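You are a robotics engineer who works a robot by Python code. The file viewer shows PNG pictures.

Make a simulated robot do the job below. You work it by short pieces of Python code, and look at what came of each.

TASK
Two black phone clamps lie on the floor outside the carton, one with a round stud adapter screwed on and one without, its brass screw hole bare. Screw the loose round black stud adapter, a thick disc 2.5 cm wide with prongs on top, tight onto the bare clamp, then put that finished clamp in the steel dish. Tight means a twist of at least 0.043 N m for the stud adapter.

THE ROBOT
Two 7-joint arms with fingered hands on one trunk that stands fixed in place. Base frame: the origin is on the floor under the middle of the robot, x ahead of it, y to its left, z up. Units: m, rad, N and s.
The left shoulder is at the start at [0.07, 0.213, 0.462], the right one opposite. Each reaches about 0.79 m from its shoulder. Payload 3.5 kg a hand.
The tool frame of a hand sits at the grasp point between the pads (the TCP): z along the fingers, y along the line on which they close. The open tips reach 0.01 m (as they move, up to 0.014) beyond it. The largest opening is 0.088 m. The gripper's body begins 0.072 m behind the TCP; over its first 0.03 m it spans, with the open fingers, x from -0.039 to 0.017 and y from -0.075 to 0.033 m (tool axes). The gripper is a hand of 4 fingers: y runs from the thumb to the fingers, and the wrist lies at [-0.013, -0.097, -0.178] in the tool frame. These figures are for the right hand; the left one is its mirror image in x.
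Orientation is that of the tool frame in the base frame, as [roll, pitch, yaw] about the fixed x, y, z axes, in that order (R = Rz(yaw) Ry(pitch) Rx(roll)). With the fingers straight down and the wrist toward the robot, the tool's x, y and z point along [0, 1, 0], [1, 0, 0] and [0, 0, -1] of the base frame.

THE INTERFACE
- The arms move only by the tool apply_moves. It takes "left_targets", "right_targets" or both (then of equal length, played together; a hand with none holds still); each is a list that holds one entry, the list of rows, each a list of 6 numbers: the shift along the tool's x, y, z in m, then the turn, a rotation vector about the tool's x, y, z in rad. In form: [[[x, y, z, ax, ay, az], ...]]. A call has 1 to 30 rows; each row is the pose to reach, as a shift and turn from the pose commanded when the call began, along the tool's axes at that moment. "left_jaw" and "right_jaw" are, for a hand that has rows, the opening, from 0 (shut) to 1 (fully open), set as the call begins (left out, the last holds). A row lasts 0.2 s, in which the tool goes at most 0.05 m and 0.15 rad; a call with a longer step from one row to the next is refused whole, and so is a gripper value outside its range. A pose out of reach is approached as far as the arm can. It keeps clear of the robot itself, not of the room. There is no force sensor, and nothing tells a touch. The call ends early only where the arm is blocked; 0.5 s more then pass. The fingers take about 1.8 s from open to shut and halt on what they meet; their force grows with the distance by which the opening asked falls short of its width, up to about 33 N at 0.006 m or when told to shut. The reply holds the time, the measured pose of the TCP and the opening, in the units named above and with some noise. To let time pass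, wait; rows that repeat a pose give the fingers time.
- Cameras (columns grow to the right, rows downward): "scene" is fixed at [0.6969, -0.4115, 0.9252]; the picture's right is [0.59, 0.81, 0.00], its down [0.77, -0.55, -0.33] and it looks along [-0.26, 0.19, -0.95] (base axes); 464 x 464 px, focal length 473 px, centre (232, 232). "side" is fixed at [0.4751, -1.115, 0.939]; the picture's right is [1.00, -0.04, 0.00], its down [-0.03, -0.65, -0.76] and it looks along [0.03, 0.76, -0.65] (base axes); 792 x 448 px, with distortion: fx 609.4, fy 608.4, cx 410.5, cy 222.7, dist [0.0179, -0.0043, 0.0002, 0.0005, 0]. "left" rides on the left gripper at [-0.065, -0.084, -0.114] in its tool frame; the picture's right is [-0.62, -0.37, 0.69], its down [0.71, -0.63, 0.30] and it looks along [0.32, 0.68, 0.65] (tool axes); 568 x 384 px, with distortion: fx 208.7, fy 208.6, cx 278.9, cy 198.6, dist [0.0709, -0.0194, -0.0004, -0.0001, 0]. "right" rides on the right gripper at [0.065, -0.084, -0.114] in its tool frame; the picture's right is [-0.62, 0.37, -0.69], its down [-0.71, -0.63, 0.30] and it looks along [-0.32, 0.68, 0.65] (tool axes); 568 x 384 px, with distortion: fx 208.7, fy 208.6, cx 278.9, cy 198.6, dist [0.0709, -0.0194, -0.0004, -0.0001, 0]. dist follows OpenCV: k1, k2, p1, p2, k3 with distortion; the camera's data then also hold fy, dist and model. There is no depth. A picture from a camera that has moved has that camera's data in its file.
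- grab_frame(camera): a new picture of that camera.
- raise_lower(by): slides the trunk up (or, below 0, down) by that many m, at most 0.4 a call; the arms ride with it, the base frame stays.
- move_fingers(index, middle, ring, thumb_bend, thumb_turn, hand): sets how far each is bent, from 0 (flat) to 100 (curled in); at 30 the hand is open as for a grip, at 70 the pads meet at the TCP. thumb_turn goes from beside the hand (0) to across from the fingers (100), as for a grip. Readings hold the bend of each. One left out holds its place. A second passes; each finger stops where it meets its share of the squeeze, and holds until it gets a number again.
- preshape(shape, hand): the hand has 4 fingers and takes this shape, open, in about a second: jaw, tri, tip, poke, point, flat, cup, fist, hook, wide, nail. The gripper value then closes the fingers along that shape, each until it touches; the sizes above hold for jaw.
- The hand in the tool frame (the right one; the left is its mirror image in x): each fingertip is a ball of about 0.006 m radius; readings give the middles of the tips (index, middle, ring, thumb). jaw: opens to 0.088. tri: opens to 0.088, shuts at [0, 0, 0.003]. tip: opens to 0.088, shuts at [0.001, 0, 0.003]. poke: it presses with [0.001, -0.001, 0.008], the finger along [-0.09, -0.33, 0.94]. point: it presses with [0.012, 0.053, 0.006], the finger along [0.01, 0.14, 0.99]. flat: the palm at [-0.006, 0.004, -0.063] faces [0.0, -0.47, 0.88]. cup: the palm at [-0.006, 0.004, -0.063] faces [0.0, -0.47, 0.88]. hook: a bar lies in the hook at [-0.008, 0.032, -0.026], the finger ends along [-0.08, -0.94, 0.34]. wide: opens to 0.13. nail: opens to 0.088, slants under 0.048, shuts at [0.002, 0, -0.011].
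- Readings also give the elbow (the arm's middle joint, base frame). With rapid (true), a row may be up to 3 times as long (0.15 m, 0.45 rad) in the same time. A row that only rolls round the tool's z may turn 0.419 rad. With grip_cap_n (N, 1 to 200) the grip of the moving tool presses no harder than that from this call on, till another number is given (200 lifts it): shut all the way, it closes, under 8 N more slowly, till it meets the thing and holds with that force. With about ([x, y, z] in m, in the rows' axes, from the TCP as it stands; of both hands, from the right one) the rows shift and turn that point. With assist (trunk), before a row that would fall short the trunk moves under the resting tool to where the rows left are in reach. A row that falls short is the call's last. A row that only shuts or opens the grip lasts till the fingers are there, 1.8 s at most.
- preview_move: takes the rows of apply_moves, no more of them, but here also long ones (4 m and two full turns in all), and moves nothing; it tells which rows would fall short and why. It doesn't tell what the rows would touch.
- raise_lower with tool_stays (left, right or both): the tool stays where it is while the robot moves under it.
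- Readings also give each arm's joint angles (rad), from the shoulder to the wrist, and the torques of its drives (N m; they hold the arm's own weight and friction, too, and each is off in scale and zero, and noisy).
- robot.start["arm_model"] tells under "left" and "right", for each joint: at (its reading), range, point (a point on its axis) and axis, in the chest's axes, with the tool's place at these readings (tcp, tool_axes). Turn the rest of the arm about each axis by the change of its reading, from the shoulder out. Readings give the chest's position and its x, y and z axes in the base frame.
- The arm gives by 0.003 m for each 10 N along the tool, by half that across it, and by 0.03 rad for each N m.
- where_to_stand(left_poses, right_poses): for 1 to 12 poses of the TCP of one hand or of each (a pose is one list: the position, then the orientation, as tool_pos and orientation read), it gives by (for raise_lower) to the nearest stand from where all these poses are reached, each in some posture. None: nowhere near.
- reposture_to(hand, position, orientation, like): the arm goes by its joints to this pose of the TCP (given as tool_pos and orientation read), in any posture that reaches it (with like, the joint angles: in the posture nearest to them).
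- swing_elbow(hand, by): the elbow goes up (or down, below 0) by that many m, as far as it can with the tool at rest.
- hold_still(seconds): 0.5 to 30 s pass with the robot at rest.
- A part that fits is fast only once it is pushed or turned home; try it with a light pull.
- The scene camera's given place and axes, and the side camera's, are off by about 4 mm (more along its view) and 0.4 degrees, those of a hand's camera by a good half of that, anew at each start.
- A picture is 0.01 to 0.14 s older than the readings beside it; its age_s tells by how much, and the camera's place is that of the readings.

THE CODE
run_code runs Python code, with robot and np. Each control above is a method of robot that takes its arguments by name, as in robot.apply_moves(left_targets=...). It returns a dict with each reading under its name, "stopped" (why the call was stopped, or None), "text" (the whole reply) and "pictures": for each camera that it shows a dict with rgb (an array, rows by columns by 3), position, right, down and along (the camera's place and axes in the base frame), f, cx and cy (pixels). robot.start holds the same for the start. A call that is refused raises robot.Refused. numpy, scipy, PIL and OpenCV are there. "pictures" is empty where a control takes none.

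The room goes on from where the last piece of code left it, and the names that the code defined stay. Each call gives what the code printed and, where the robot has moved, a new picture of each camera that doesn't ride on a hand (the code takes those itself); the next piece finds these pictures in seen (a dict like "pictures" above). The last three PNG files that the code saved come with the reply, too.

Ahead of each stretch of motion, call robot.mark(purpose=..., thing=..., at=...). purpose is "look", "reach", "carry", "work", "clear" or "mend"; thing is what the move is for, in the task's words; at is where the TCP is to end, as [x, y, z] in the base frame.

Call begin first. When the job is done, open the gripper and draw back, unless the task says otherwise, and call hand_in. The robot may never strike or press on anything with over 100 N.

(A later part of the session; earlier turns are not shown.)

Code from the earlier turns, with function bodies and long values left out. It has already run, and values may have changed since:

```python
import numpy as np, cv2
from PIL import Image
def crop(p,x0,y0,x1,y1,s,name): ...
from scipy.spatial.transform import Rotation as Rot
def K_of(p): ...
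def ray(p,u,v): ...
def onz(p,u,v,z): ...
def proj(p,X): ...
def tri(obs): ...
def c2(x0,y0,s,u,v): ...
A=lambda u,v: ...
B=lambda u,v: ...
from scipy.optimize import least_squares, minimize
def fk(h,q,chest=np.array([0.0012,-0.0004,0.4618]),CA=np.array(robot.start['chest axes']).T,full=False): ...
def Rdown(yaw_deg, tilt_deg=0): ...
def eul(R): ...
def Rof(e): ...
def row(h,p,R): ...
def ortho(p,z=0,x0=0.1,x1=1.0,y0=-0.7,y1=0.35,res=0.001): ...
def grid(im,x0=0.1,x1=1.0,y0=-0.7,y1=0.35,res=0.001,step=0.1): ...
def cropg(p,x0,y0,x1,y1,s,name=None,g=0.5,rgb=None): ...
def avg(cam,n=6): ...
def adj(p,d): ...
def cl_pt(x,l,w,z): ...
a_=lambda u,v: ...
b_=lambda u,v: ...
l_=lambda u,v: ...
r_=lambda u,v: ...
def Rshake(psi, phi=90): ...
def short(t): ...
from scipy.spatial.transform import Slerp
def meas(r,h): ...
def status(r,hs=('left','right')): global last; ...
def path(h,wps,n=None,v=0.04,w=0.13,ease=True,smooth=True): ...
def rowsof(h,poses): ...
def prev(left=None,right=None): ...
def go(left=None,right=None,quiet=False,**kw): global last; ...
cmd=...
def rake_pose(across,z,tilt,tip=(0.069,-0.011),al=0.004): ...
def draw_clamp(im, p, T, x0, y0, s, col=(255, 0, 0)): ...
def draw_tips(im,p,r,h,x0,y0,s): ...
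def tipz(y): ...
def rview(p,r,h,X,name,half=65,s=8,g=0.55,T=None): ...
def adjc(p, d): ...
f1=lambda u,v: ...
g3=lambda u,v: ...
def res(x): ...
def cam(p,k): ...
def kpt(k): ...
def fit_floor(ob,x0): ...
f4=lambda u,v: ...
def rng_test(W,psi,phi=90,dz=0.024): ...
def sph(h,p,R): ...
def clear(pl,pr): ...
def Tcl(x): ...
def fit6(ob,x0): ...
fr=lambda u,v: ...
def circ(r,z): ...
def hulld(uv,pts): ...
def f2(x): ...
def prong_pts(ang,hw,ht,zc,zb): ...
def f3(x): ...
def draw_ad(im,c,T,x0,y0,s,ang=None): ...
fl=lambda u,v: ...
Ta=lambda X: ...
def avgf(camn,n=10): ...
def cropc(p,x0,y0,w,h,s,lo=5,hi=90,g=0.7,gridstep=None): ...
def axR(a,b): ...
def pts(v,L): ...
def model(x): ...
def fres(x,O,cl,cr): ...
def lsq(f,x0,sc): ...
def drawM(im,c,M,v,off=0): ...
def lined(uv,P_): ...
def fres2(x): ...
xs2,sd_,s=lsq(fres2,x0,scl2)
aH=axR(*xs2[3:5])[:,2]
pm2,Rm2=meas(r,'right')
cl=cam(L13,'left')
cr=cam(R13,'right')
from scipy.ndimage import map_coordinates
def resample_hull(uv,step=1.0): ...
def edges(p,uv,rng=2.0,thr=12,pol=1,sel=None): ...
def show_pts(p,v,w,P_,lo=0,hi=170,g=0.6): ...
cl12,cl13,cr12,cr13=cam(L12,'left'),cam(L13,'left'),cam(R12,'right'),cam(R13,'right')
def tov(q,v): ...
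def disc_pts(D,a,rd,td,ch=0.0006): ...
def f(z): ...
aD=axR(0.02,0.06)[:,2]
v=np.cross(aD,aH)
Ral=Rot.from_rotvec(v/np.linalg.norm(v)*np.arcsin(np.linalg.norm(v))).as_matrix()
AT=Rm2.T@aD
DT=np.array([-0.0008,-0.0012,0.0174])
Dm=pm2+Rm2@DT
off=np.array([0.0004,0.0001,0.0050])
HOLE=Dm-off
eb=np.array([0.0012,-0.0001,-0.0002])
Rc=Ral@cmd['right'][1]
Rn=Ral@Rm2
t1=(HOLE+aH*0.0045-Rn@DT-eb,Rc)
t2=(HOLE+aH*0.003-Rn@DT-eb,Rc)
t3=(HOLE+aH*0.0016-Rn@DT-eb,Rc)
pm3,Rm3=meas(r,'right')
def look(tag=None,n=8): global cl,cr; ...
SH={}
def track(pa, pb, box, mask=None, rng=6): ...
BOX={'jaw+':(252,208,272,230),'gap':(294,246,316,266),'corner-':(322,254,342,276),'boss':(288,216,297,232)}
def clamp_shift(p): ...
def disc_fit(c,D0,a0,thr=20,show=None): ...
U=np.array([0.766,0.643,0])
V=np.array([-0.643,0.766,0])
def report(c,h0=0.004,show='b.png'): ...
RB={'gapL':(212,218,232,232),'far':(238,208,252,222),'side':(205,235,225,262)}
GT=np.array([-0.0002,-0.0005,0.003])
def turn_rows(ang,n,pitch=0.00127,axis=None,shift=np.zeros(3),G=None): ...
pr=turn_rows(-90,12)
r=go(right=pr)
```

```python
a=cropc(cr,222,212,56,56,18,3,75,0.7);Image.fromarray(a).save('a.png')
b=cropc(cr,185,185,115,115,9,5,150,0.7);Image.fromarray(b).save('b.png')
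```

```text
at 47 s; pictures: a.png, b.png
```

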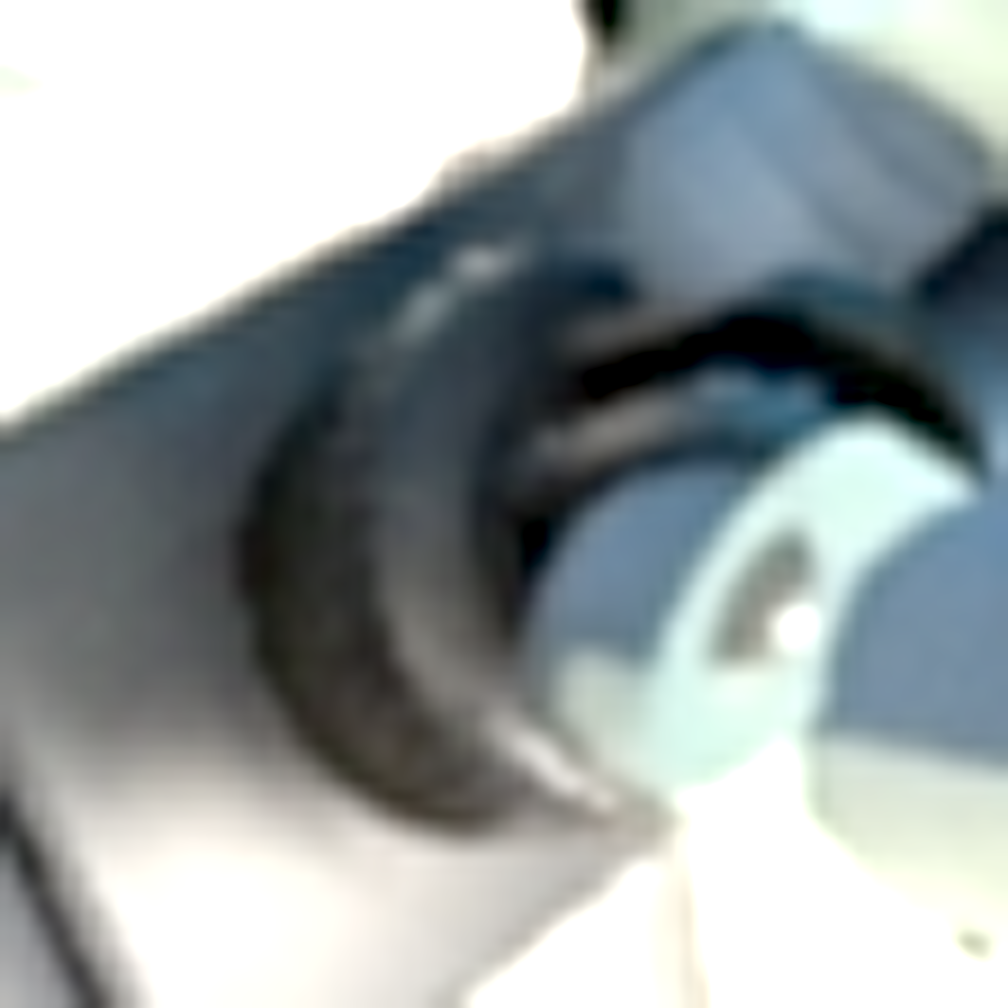

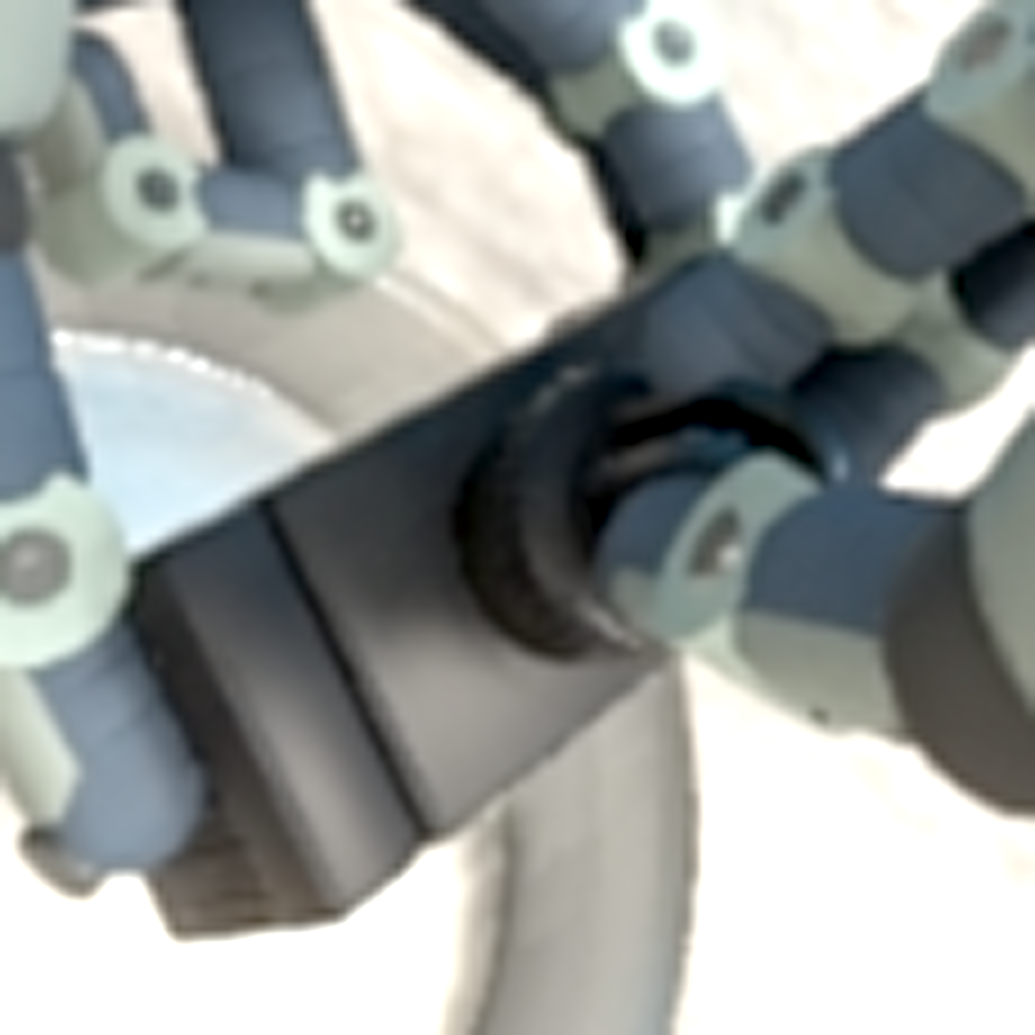

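```python
v18=(222,212,18);v9=(185,185,9)
bs=pts(v18,[(238,550),(250,640),(300,735),(380,810),(460,838),(262,460),(310,395)])
dt=pts(v18,[(490,260),(420,315),(378,400),(368,520),(385,620),(440,700),(530,765),(600,800)])
eA=pts(v9,[(200,530),(330,455),(500,360)]);eB=pts(v9,[(450,828),(560,748),(640,690)]);eG=pts(v9,[(275,520),(345,670),(415,820)])
def f(z):
    H=z[:3];RH=axR(0.005,-0.005)@Rot.from_euler('z',z[3]).as_matrix();t=np.linspace(-0.04,0.04,81);o=0*t
    ln=lambda l,w:proj(cr,H+np.stack([l,-w,o-0.004],1)@RH.T)
    r=lined(ln(t,o-0.0155),np.array(eA))+lined(ln(t,o+0.0155),np.array(eB))+lined(ln(o-0.0242,t),np.array(eG))
    r+=list(hulld(proj(cr,H+np.vstack([circ(0.011,-0.004),circ(0.0099,0)])@RH.T),bs))
    r+=list(hulld(proj(cr,H+z[4:7]+circ(z[7],0.0036)@axR(-0.02,-0.015).T),dt))
    return np.r_[np.array(r)/0.4,(H-HOLE)/0.002,(z[6]-0.0043)/0.0005,(z[7]-0.0122)/0.0003]
z,sd_,s=lsq(f,np.r_[HOLE,0.03,0,0,0.0043,0.0122],np.array([.001]*3+[.02]+[.001]*4));print(z,sd_,(s.fun*0.4).round(1))
```

```text
[ 0.4684 -0.1692  0.1249  0.011  -0.0003  0.0005  0.0042  0.0119] [0.0005 0.0002 0.0009 0.0078 0.0005 0.0002 0.0005 0.0002] [ 0.6 -0.1 -0.8 -0.5 -0.1  0.2 -0.3  0.1  0.4  0.1  0.  -0.2 -0.1  0.2
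 -0.2 -0.4 -0.2 -0.1 -0.   0.   0.4  0.  -0.5  0.1 -0.   0.2 -0.4 -0.1
 -0.3]
at 47 s; pictures: none, as the robot has not moved
```

```python
pr=turn_rows(-115,15)
print(short(prev(right=pr)),[clear(cmd['left'],b)[0] for b in pr[::2]])
robot.mark(purpose='work',thing='stud adapter',at=[float(x) for x in pr[-1][0]])
r=go(right=pr);status(r,['left'])
look('t205');report(cl,0.004)
```

```text
every row is in reach [0.045, 0.042, 0.032, 0.035, 0.04, 0.039, 0.04, 0.038]
t 50.5 stopped None
  right pos [ 0.4678 -0.168   0.1471] err mm [0.  2.6 1.7] rot err [ 0.0029  0.0017 -0.0082] open 0.0037 bend [68.0, 68.0, 100.0, 69.0, 100.0]
    q [2.049, -0.251, 0.494, 1.611, 1.148, -0.49, 1.52] tau [19.52, 1.86, 1.1, -2.7, 0.64, 0.05, 0.11] 
    tips [[0.0082, 0.0081, 0.0031], [-0.0073, 0.0083, 0.0031], [-0.0219, -0.0037, -0.0544], [0.0001, -0.0087, 0.0034]]
t 50.5 stopped None
  left pos [ 0.4714 -0.1643  0.1088] err mm [0.4 1.6 0.8] rot err [ 0.0037 -0.0009 -0.002 ] open 0.0646 bend [45.0, 45.0, 100.0, 37.0, 99.0]
    q [1.025, 0.059, 0.803, 1.215, -1.018, 0.375, -0.3] tau [13.28, -2.2, 4.92, 0.96, -1.94, -0.29, 0.08] 
    tips [[-0.0062, 0.033, 0.0043], [0.0086, 0.0332, 0.0043], [0.0209, -0.004, -0.0549], [0.0001, -0.0412, 0.0032]]
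clamp shift px [0.04 1.  ] | hole moved mm lat -0.53 up -0.52 | disc-hole lat 0.39 up 3.56 | tilt lat 0.015 toward 0.039
at 51 s; pictures: scene, side, a.png, b.png
```

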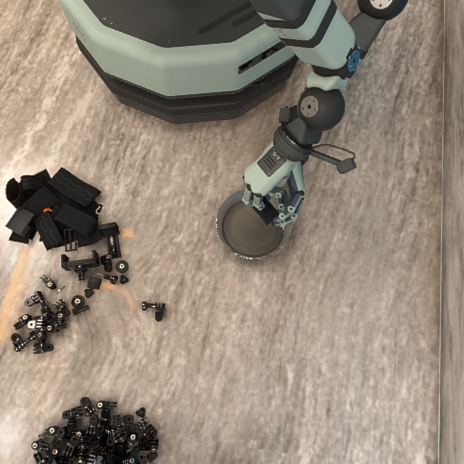

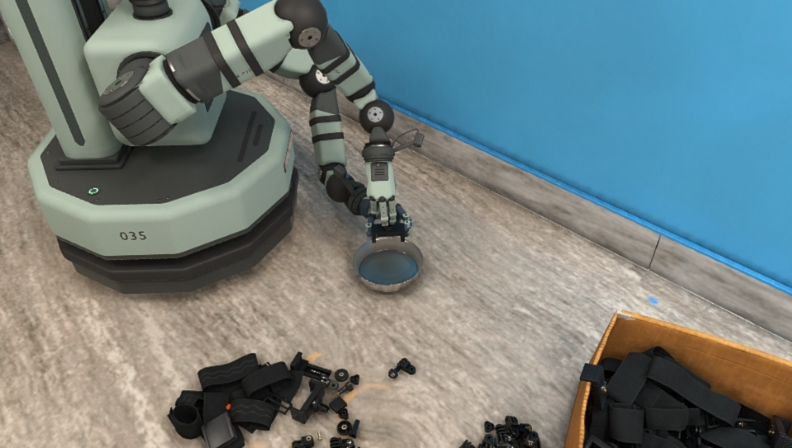

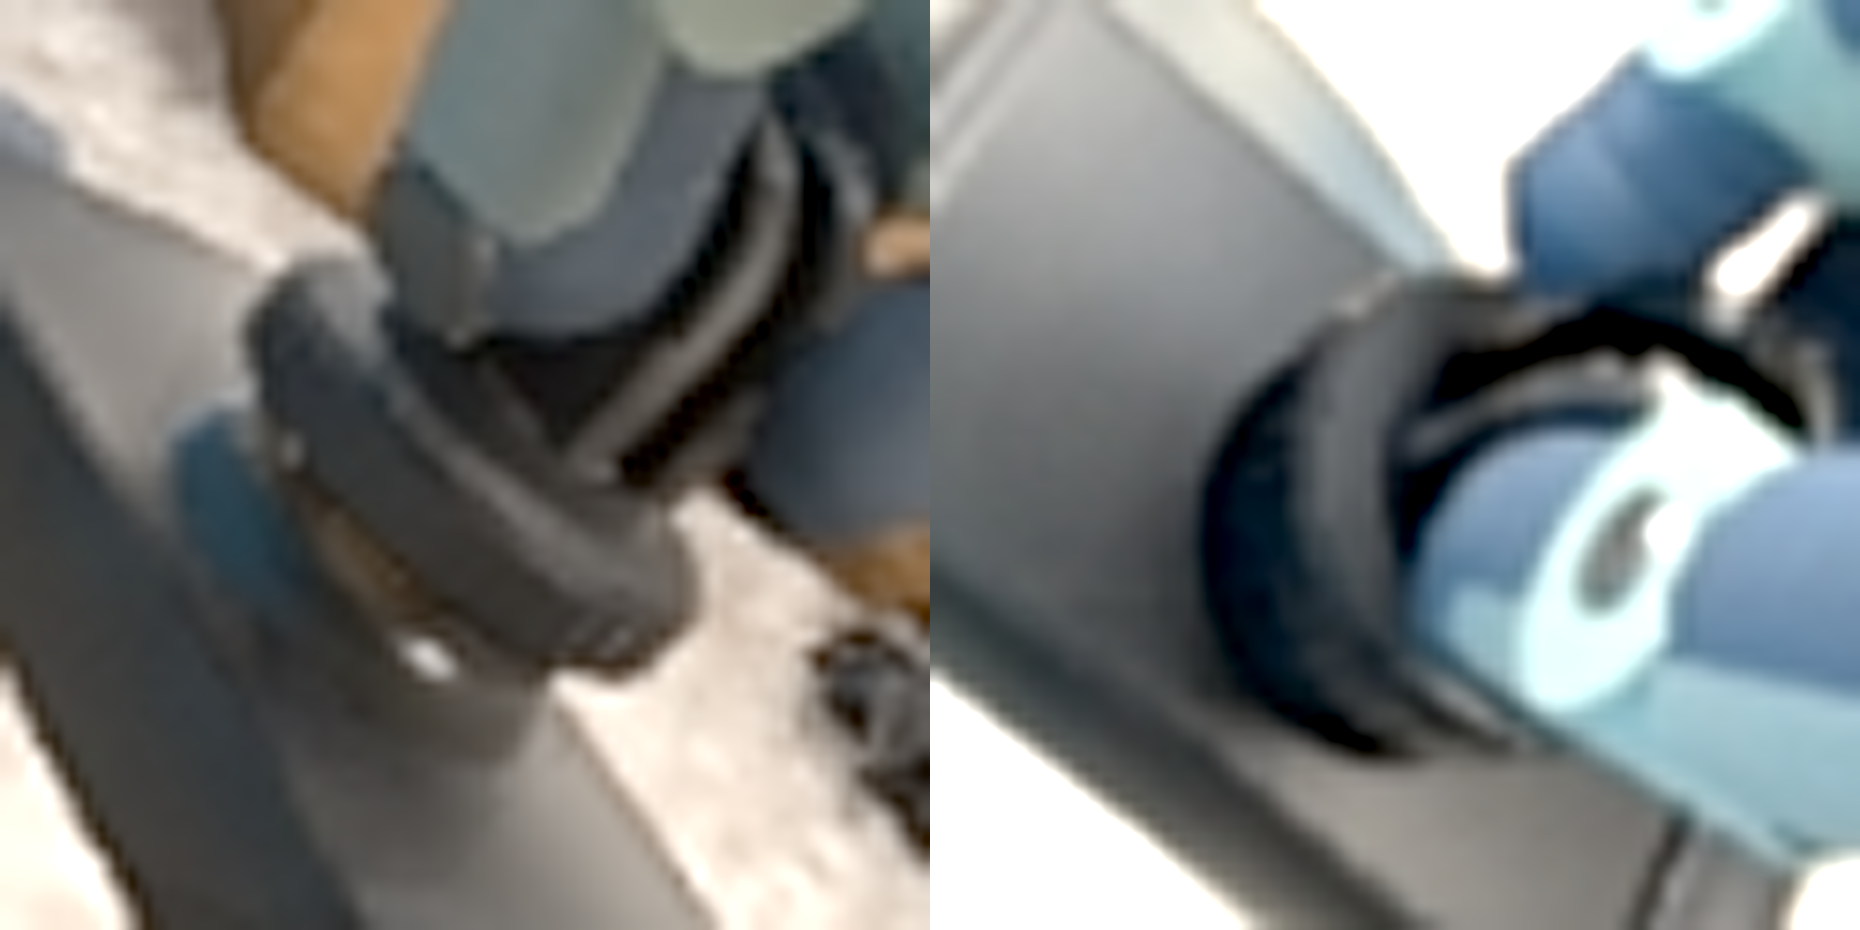

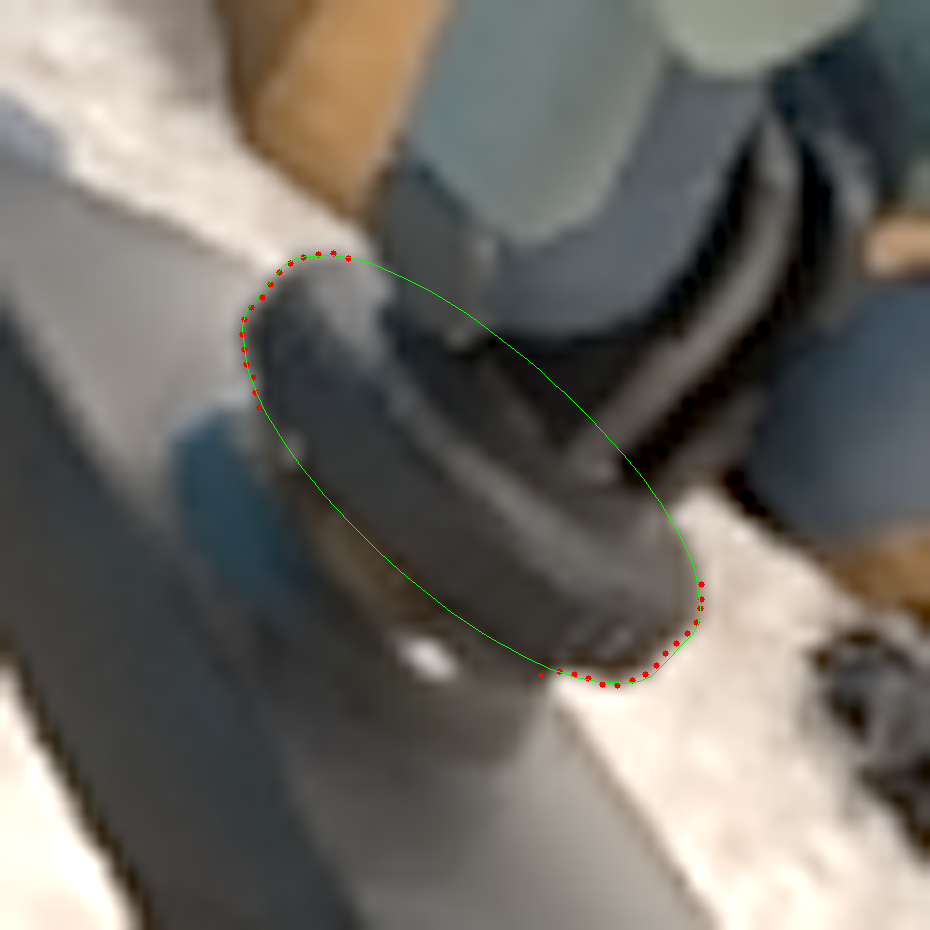

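```python
print(clamp_shift(cl))
p0,R0_=cmd['right'];pz=p0.copy()
tg=(p0+[0,-0.0012,0.0030],R0_)
robot.mark(purpose='work',thing='stud adapter',at=[float(x) for x in tg[0]])
r=go(right=path('right',[tg],n=2,ease=False));status(r,['left'])
look('pull');report(cl,0.004);print(clamp_shift(cl))
```

```text
{'jaw+': array([-0.23,  1.61]), 'gap': array([0.06, 0.9 ]), 'corner-': array([0.29, 0.49]), 'boss': array([-0.79,  1.65])}
t 51.2 stopped None
  right pos [ 0.4684 -0.1705  0.1487] err mm [0.6 1.3 0.3] rot err [ 0.0039  0.0007 -0.0032] open 0.0033 bend [68.0, 68.0, 100.0, 69.0, 100.0]
    q [2.056, -0.246, 0.496, 1.62, 1.145, -0.489, 1.515] tau [20.15, 1.86, 0.3, -2.79, 1.12, 0.18, 0.04] 
    tips [[0.0082, 0.0081, 0.0031], [-0.0073, 0.0083, 0.0031], [-0.0219, -0.0037, -0.0544], [0.0001, -0.0087, 0.0034]]
t 51.2 stopped None
  left pos [ 0.4712 -0.165   0.1099] err mm [0.2 0.9 1.9] rot err [ 0.0027 -0.0026 -0.001 ] open 0.0647 bend [45.0, 45.0, 100.0, 37.0, 99.0]
    q [1.026, 0.058, 0.805, 1.216, -1.018, 0.375, -0.3] tau [12.76, -1.49, 4.39, 0.7, -1.29, 0.05, -0.01] 
    tips [[-0.0062, 0.033, 0.0043], [0.0086, 0.0332, 0.0043], [0.0209, -0.004, -0.0549], [0.0001, -0.0412, 0.0032]]
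clamp shift px [0.34 0.86] | hole moved mm lat -0.61 up -0.28 | disc-hole lat 0.12 up 3.50 | tilt lat 0.008 toward 0.017
{'jaw+': array([-0.04,  1.32]), 'gap': array([0.67, 0.69]), 'corner-': array([0.38, 0.57]), 'boss': array([0.02, 1.37])}
at 51 s; pictures: scene, side, a.png, b.png
```

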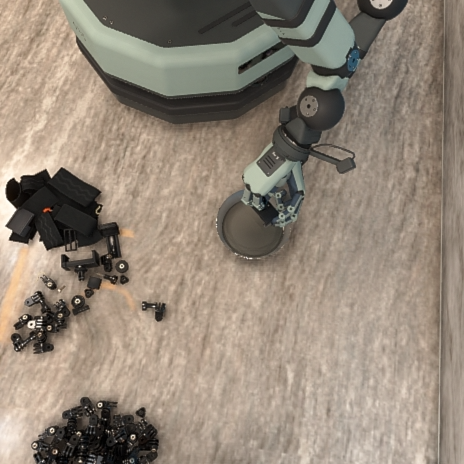

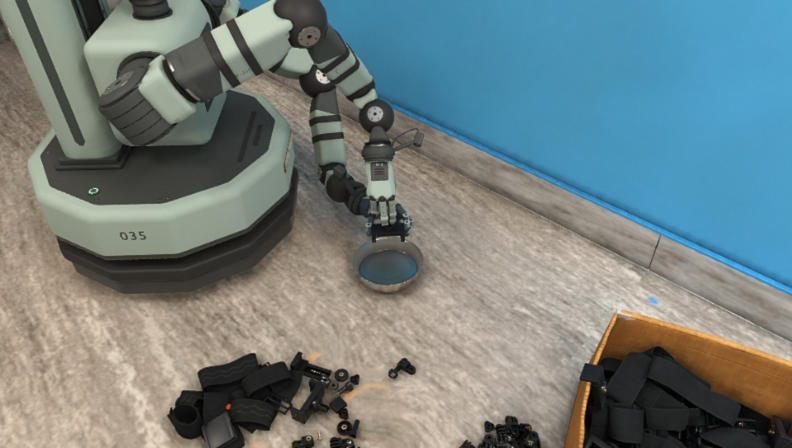

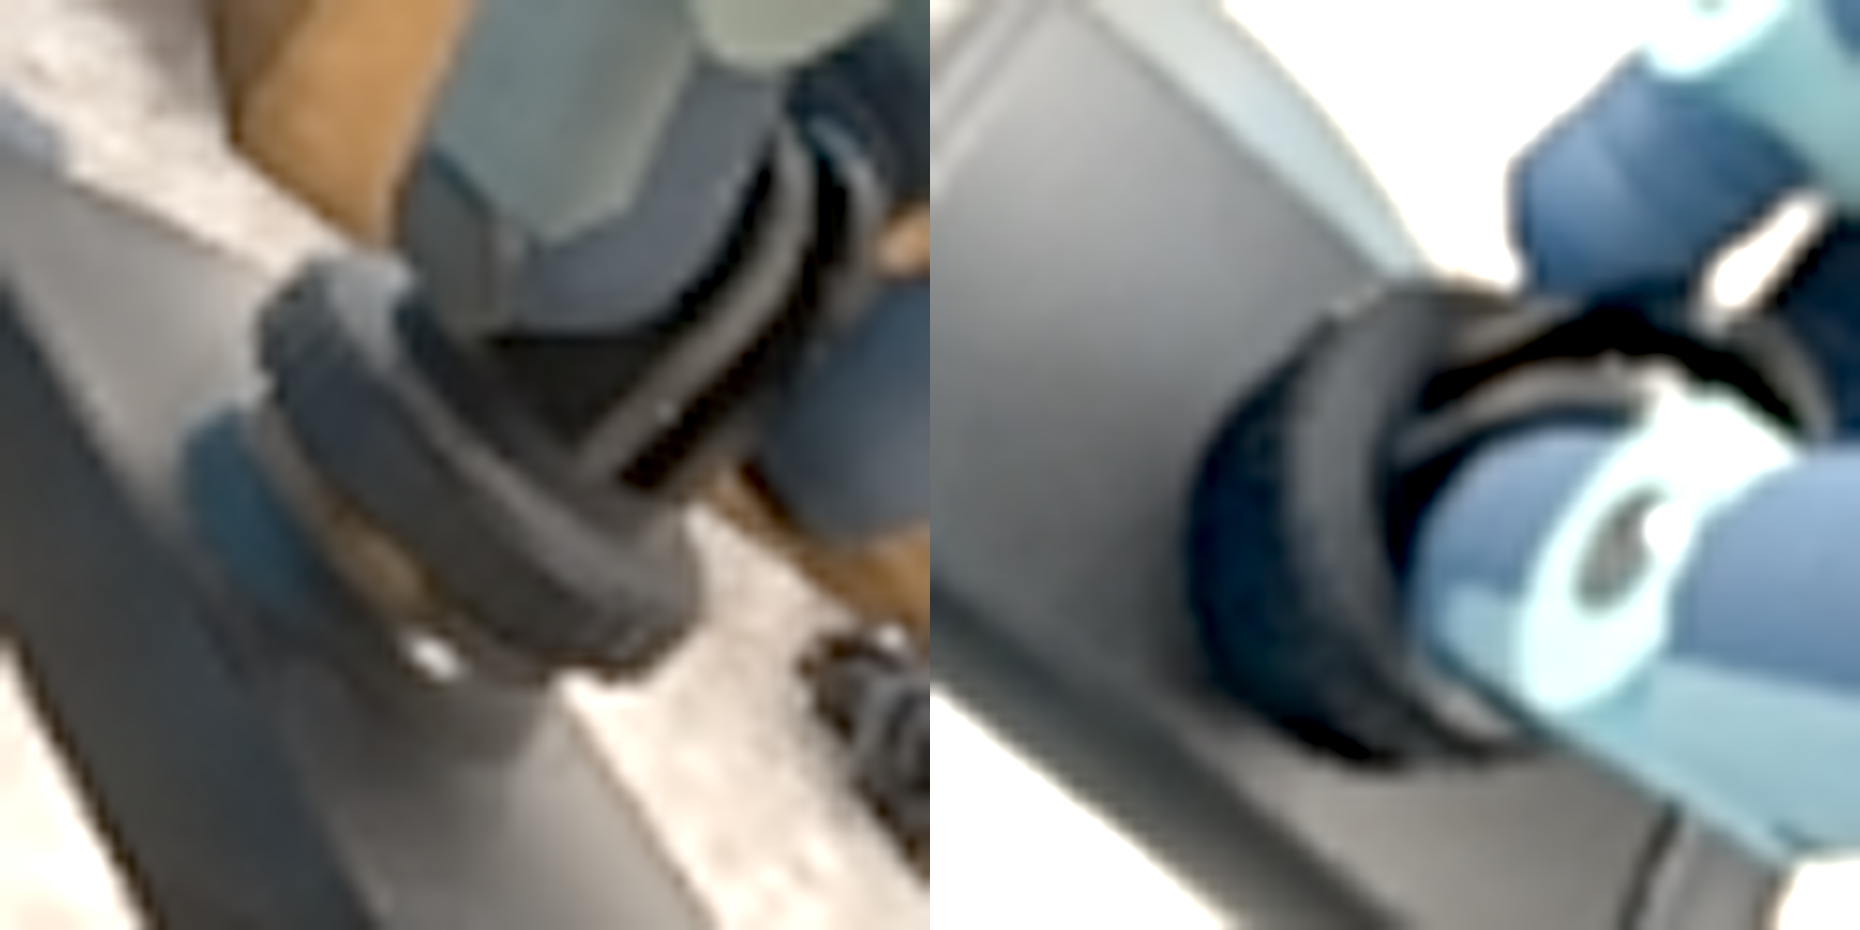

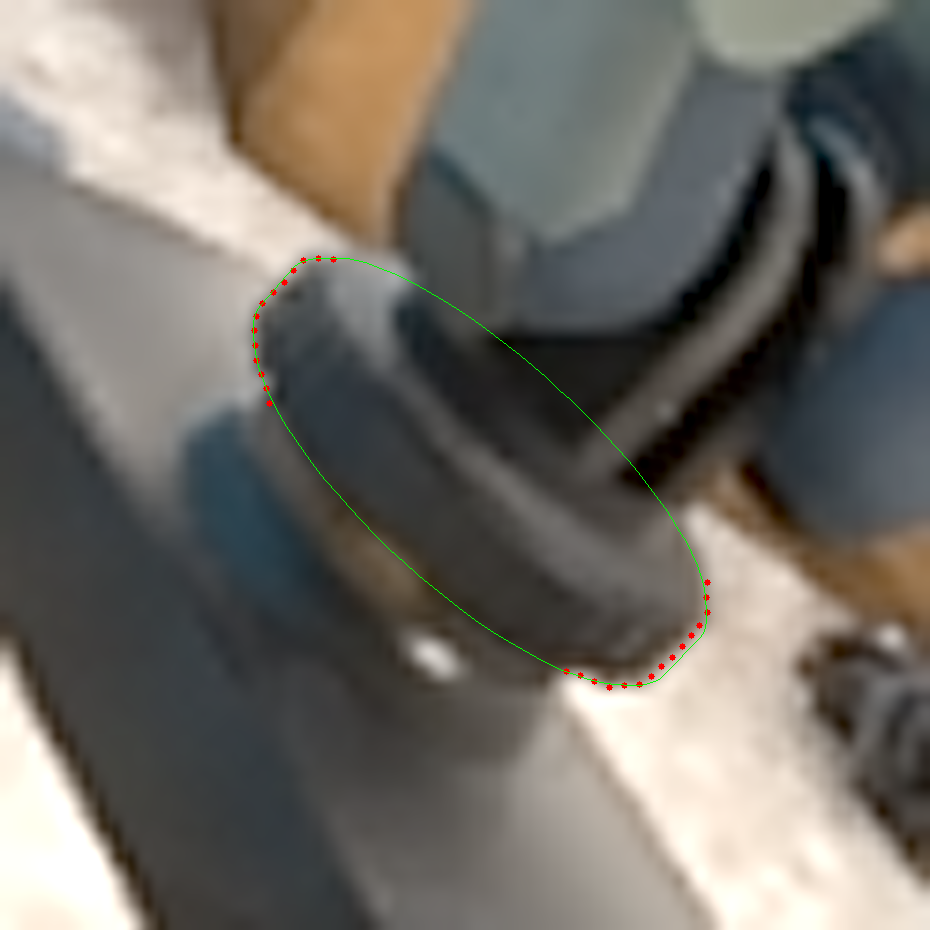

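```python
p0,R0_=cmd['right'];pneutral=p0.copy()
tg=(p0+[0,0,0.002],R0_)
r=go(right=[tg]);status(r,['left'])
look('pull2');report(cl,0.004);print(clamp_shift(cl))
```

```text
t 51.9 stopped None
  right pos [ 0.4685 -0.1706  0.1487] err mm [ 0.7  1.2 -1.7] rot err [ 0.0029  0.0037 -0.0022] open 0.0033 bend [68.0, 68.0, 100.0, 69.0, 100.0]
    q [2.058, -0.248, 0.496, 1.62, 1.147, -0.489, 1.513] tau [21.52, 1.38, 0.43, -3.62, 1.53, 0.16, 0.12] 
    tips [[0.0082, 0.0081, 0.0031], [-0.0073, 0.0083, 0.0031], [-0.0219, -0.0037, -0.0544], [0.0001, -0.0087, 0.0034]]
t 51.9 stopped None
  left pos [ 0.4712 -0.165   0.11  ] err mm [0.2 0.9 2. ] rot err [ 0.0027 -0.0008 -0.002 ] open 0.0648 bend [45.0, 45.0, 100.0, 37.0, 99.0]
    q [1.028, 0.059, 0.805, 1.218, -1.018, 0.377, -0.3] tau [11.86, -0.2, 3.33, 1.02, -0.8, 0.1, -0.08] 
    tips [[-0.0062, 0.033, 0.0043], [0.0086, 0.0332, 0.0043], [0.0209, -0.004, -0.0549], [0.0001, -0.0412, 0.0032]]
clamp shift px [0.59 0.59] | hole moved mm lat -0.60 up 0.00 | disc-hole lat 0.20 up 3.49 | tilt lat 0.014 toward 0.018
{'jaw+': array([0.23, 1.11]), 'gap': array([0.81, 0.42]), 'corner-': array([0.72, 0.23]), 'boss': array([0.12, 1.  ])}
at 52 s; pictures: scene, side, a.png, b.png
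```

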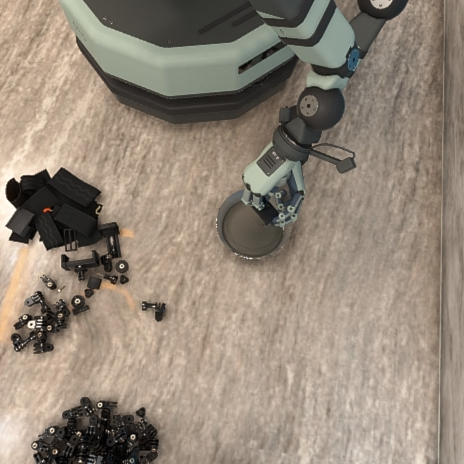

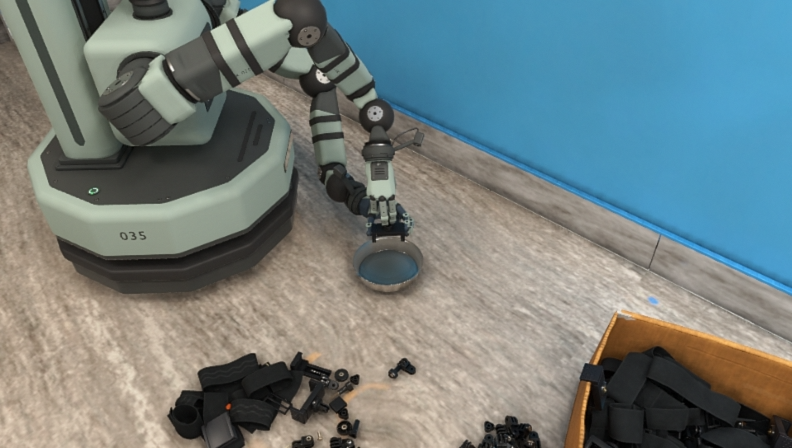

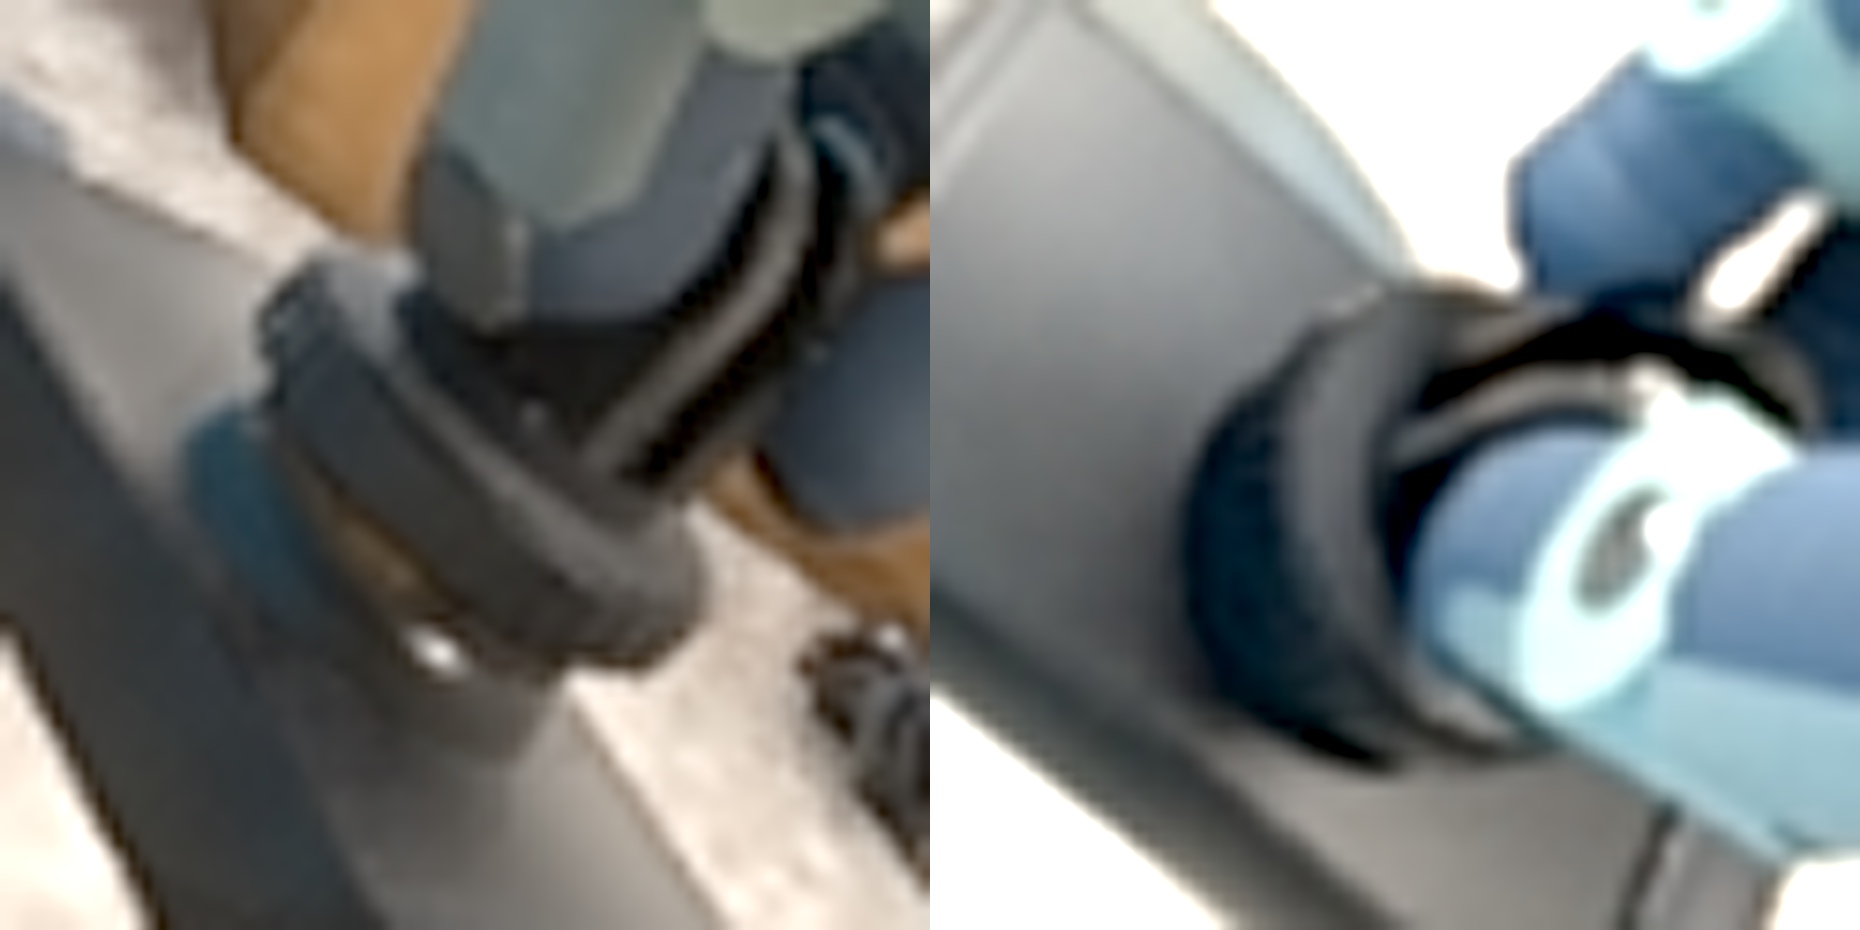

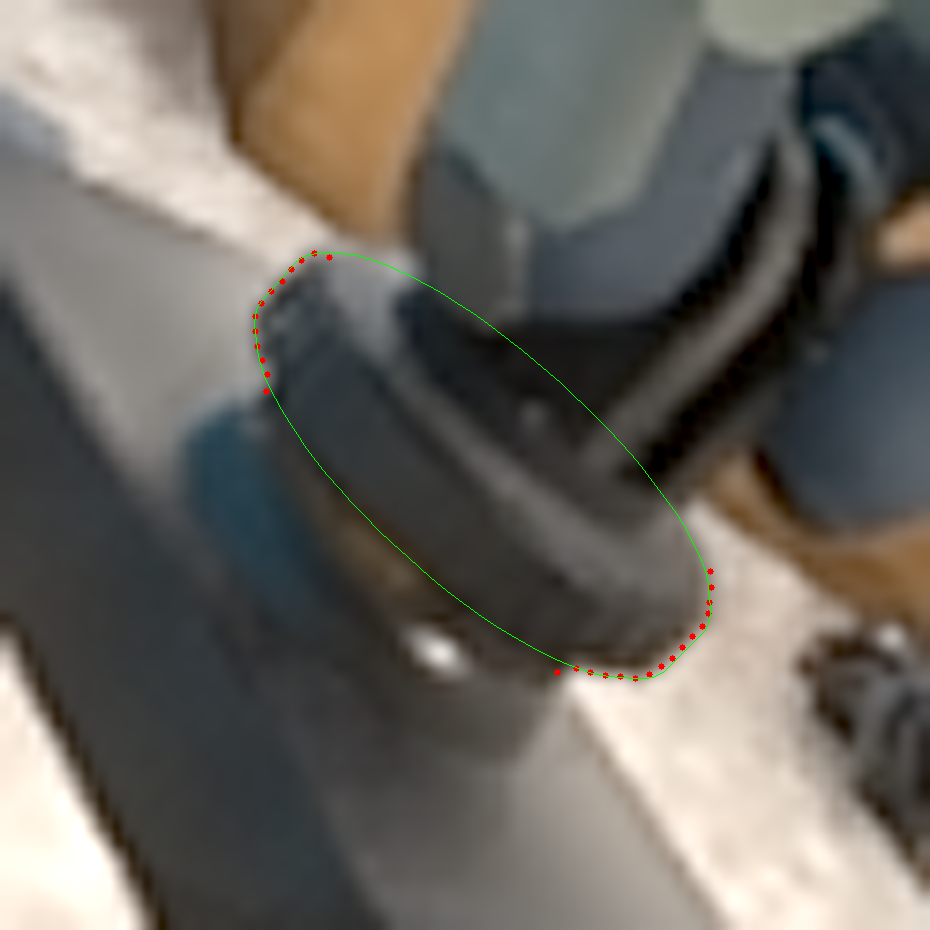

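```python
aH=axR(0.012,0.008)[:,2]
def Rax(yaw): 
    v=np.cross([0,0,1.],aH);return Rot.from_rotvec(v).as_matrix()@Rdown(yaw)
def yaw_of(R): return np.degrees(np.arctan2(R[1,1],R[0,1]))
R0_=cmd['right'][1];Gn=pneutral+R0_@GT;print(Gn,yaw_of(R0_))
GZ=Gn[2]-0.0002
def Gcmd(yaw,z):
    return np.array([0.4679,np.interp(yaw,[-90,0,90],[-0.1716,-0.1705,-0.1702]),z])
def pose(yaw,z):
    R=Rax(yaw);return (Gcmd(yaw,z)-R@GT,R)
def ease(n,a=2):
    t=np.arange(1,n+1)/n;a=min(0.5,a/n);vm=1/(1-a)
    return np.where(t<a,vm*t*t/(2*a),np.where(t>1-a,1-vm*(1-t)**2/(2*a),vm*(t-a/2)))
Y1=yaw_of(R0_);Y0=Y1+180
sl=Slerp([0,1],Rot.from_matrix([R0_,Rax(Y1)]))
pr=[(pneutral,R0_),(pneutral,R0_)]+[(Gcmd(Y1,GZ)-sl(t).as_matrix()@GT,sl(t).as_matrix()) for t in (0.5,1)]+[pose(Y1+180*t,GZ) for t in ease(12)]
print(short(prev(right=pr)))
robot.mark(purpose='reach',thing='stud adapter',at=[float(x) for x in pr[-1][0]])
try:
    r=go(right=pr,right_jaw=0.31,grip_cap_n=8);status(r,['left'])
    look('open1');report(cl,0.0035);print(clamp_shift(cl))
except robot.Refused as e: print('refused',e)
```

```text
[ 0.4676 -0.1714  0.1454] -89.90315725146114
every row is in reach
t 55.6 stopped None
  right pos [ 0.4681 -0.1699  0.1482] err mm [ 0.4 -0.2  0. ] rot err [ 0.0014 -0.002   0.0019] open 0.0256 bend [57.0, 57.0, 95.0, 59.0, 100.0]
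    q [2.149, 0.337, 0.037, 1.696, -0.478, -0.553, -1.588] tau [19.64, -1.32, 1.89, -3.24, -0.97, -0.02, 0.07] 
    tips [[0.008, 0.0203, 0.0027], [-0.007, 0.0201, 0.0036], [-0.0218, -0.0061, -0.0474], [0.0005, -0.021, 0.0037]]
t 55.6 stopped None
  left pos [ 0.4721 -0.1654  0.1079] err mm [ 1.1  0.5 -0.1] rot err [ 0.0048 -0.0003 -0.    ] open 0.0645 bend [45.0, 45.0, 100.0, 37.0, 99.0]
    q [1.026, 0.059, 0.803, 1.216, -1.018, 0.377, -0.302] tau [12.1, -1.13, 4.02, 0.3, -1.39, -0.03, 0.0] 
    tips [[-0.0069, 0.0329, 0.0034], [0.0086, 0.0332, 0.0043], [0.0209, -0.004, -0.0549], [-0.0006, -0.042, 0.0026]]
clamp shift px [0.77 0.73] | hole moved mm lat -0.76 up 0.02 | disc-hole lat 0.03 up 3.74 | tilt lat -0.001 toward 0.035
{'jaw+': array([0.54, 0.87]), 'gap': array([0.89, 0.65]), 'corner-': array([0.88, 0.66]), 'boss': array([ 5.55, -7.6 ])}
at 56 s; pictures: scene, side, a.png, b.png
```

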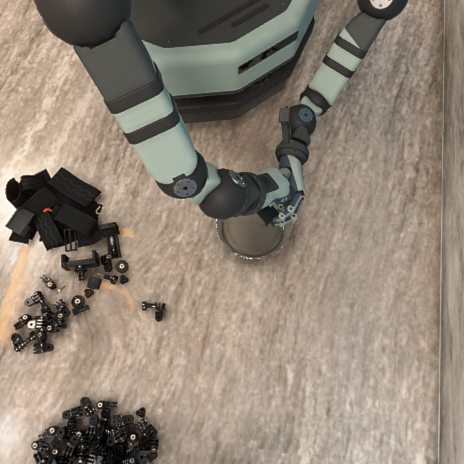

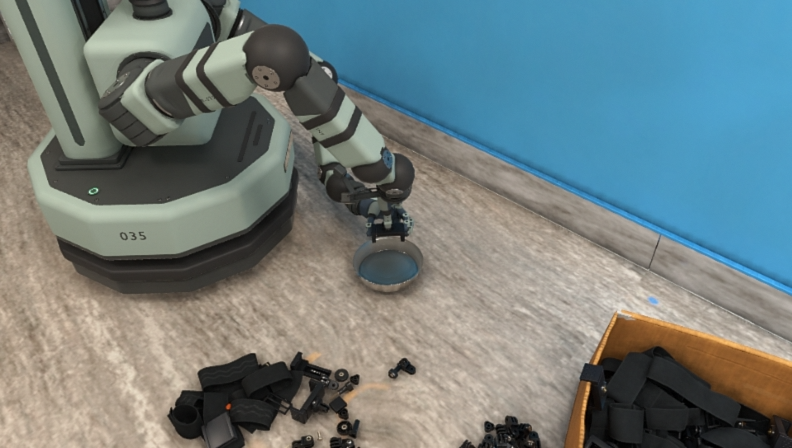

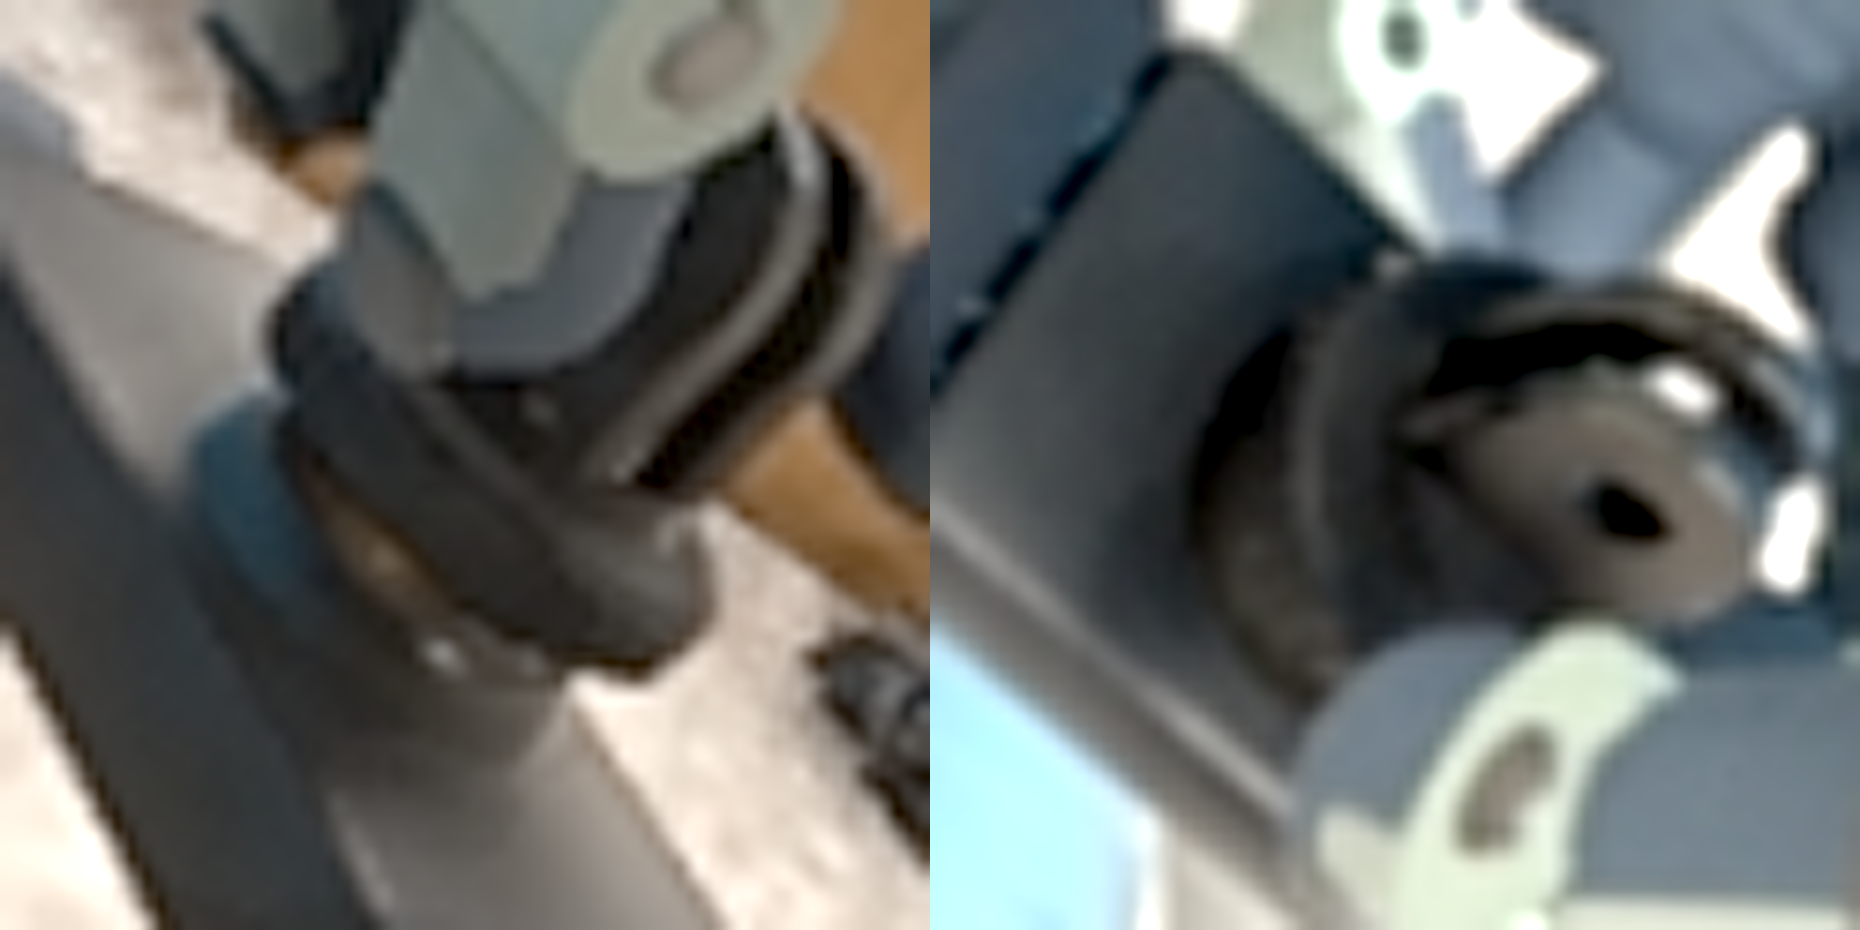

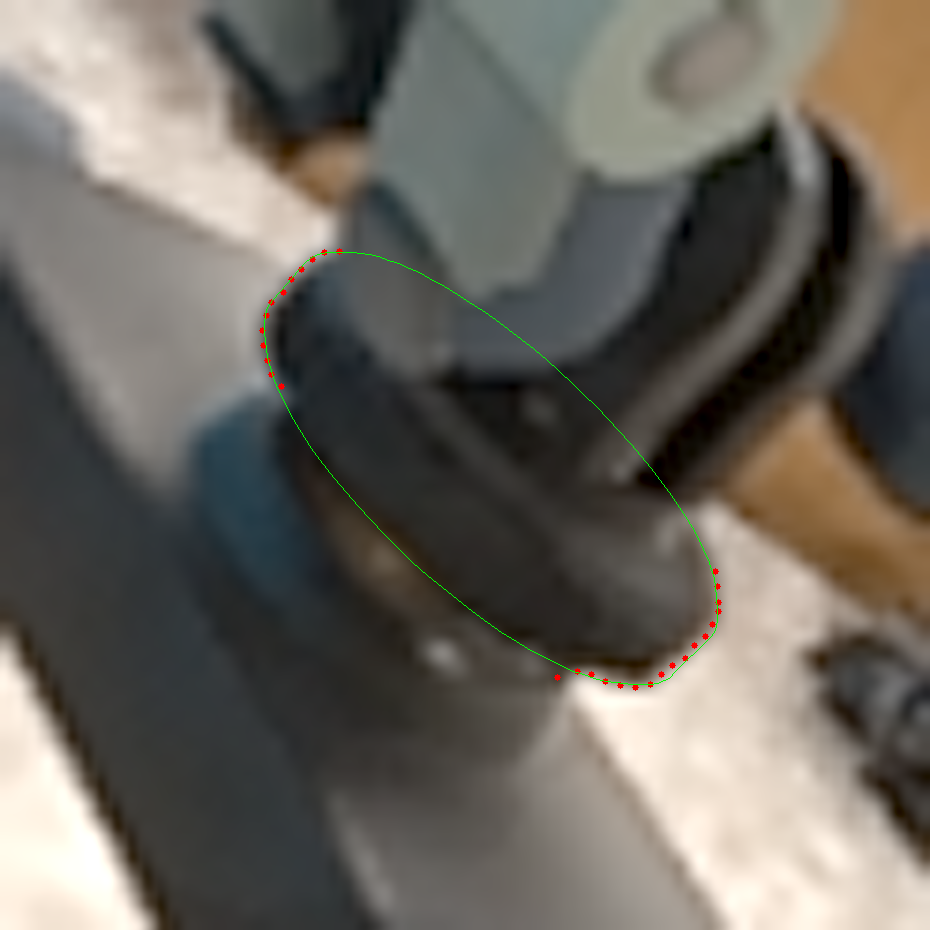

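```python
pm,Rm=meas(last,'right')
uvh=c2(218,208,15,697,512)
o,rr=ray(cr,*uvh);ot=Rm.T@(o-pm);rt=Rm.T@rr
for zt in [-0.0005,0.0005,0.0015]:
    print(zt,ot+rt*(zt-ot[2])/rt[2])
Rp=Rm@np.array([[0,1,0],[1,0,0],[0,0,-1.]]).T   # adapter frame: x = face normal
o_=pm+Rm@(GT+[0,0,0.0195])
im=cropc(cr,218,208,62,62,15,5,100);draw_ad(im,cr,lambda X:o_+X@Rp.T,218,208,15,ang=0);draw_tips(im,cr,last,'right',218,208,15);Image.fromarray(im).save('a.png')
```

```text
-0.0005 [ 0.0006 -0.0052 -0.0005]
0.0005 [ 0.0001 -0.0045  0.0005]
0.0015 [-0.0005 -0.0038  0.0015]
at 56 s; pictures: a.png
```

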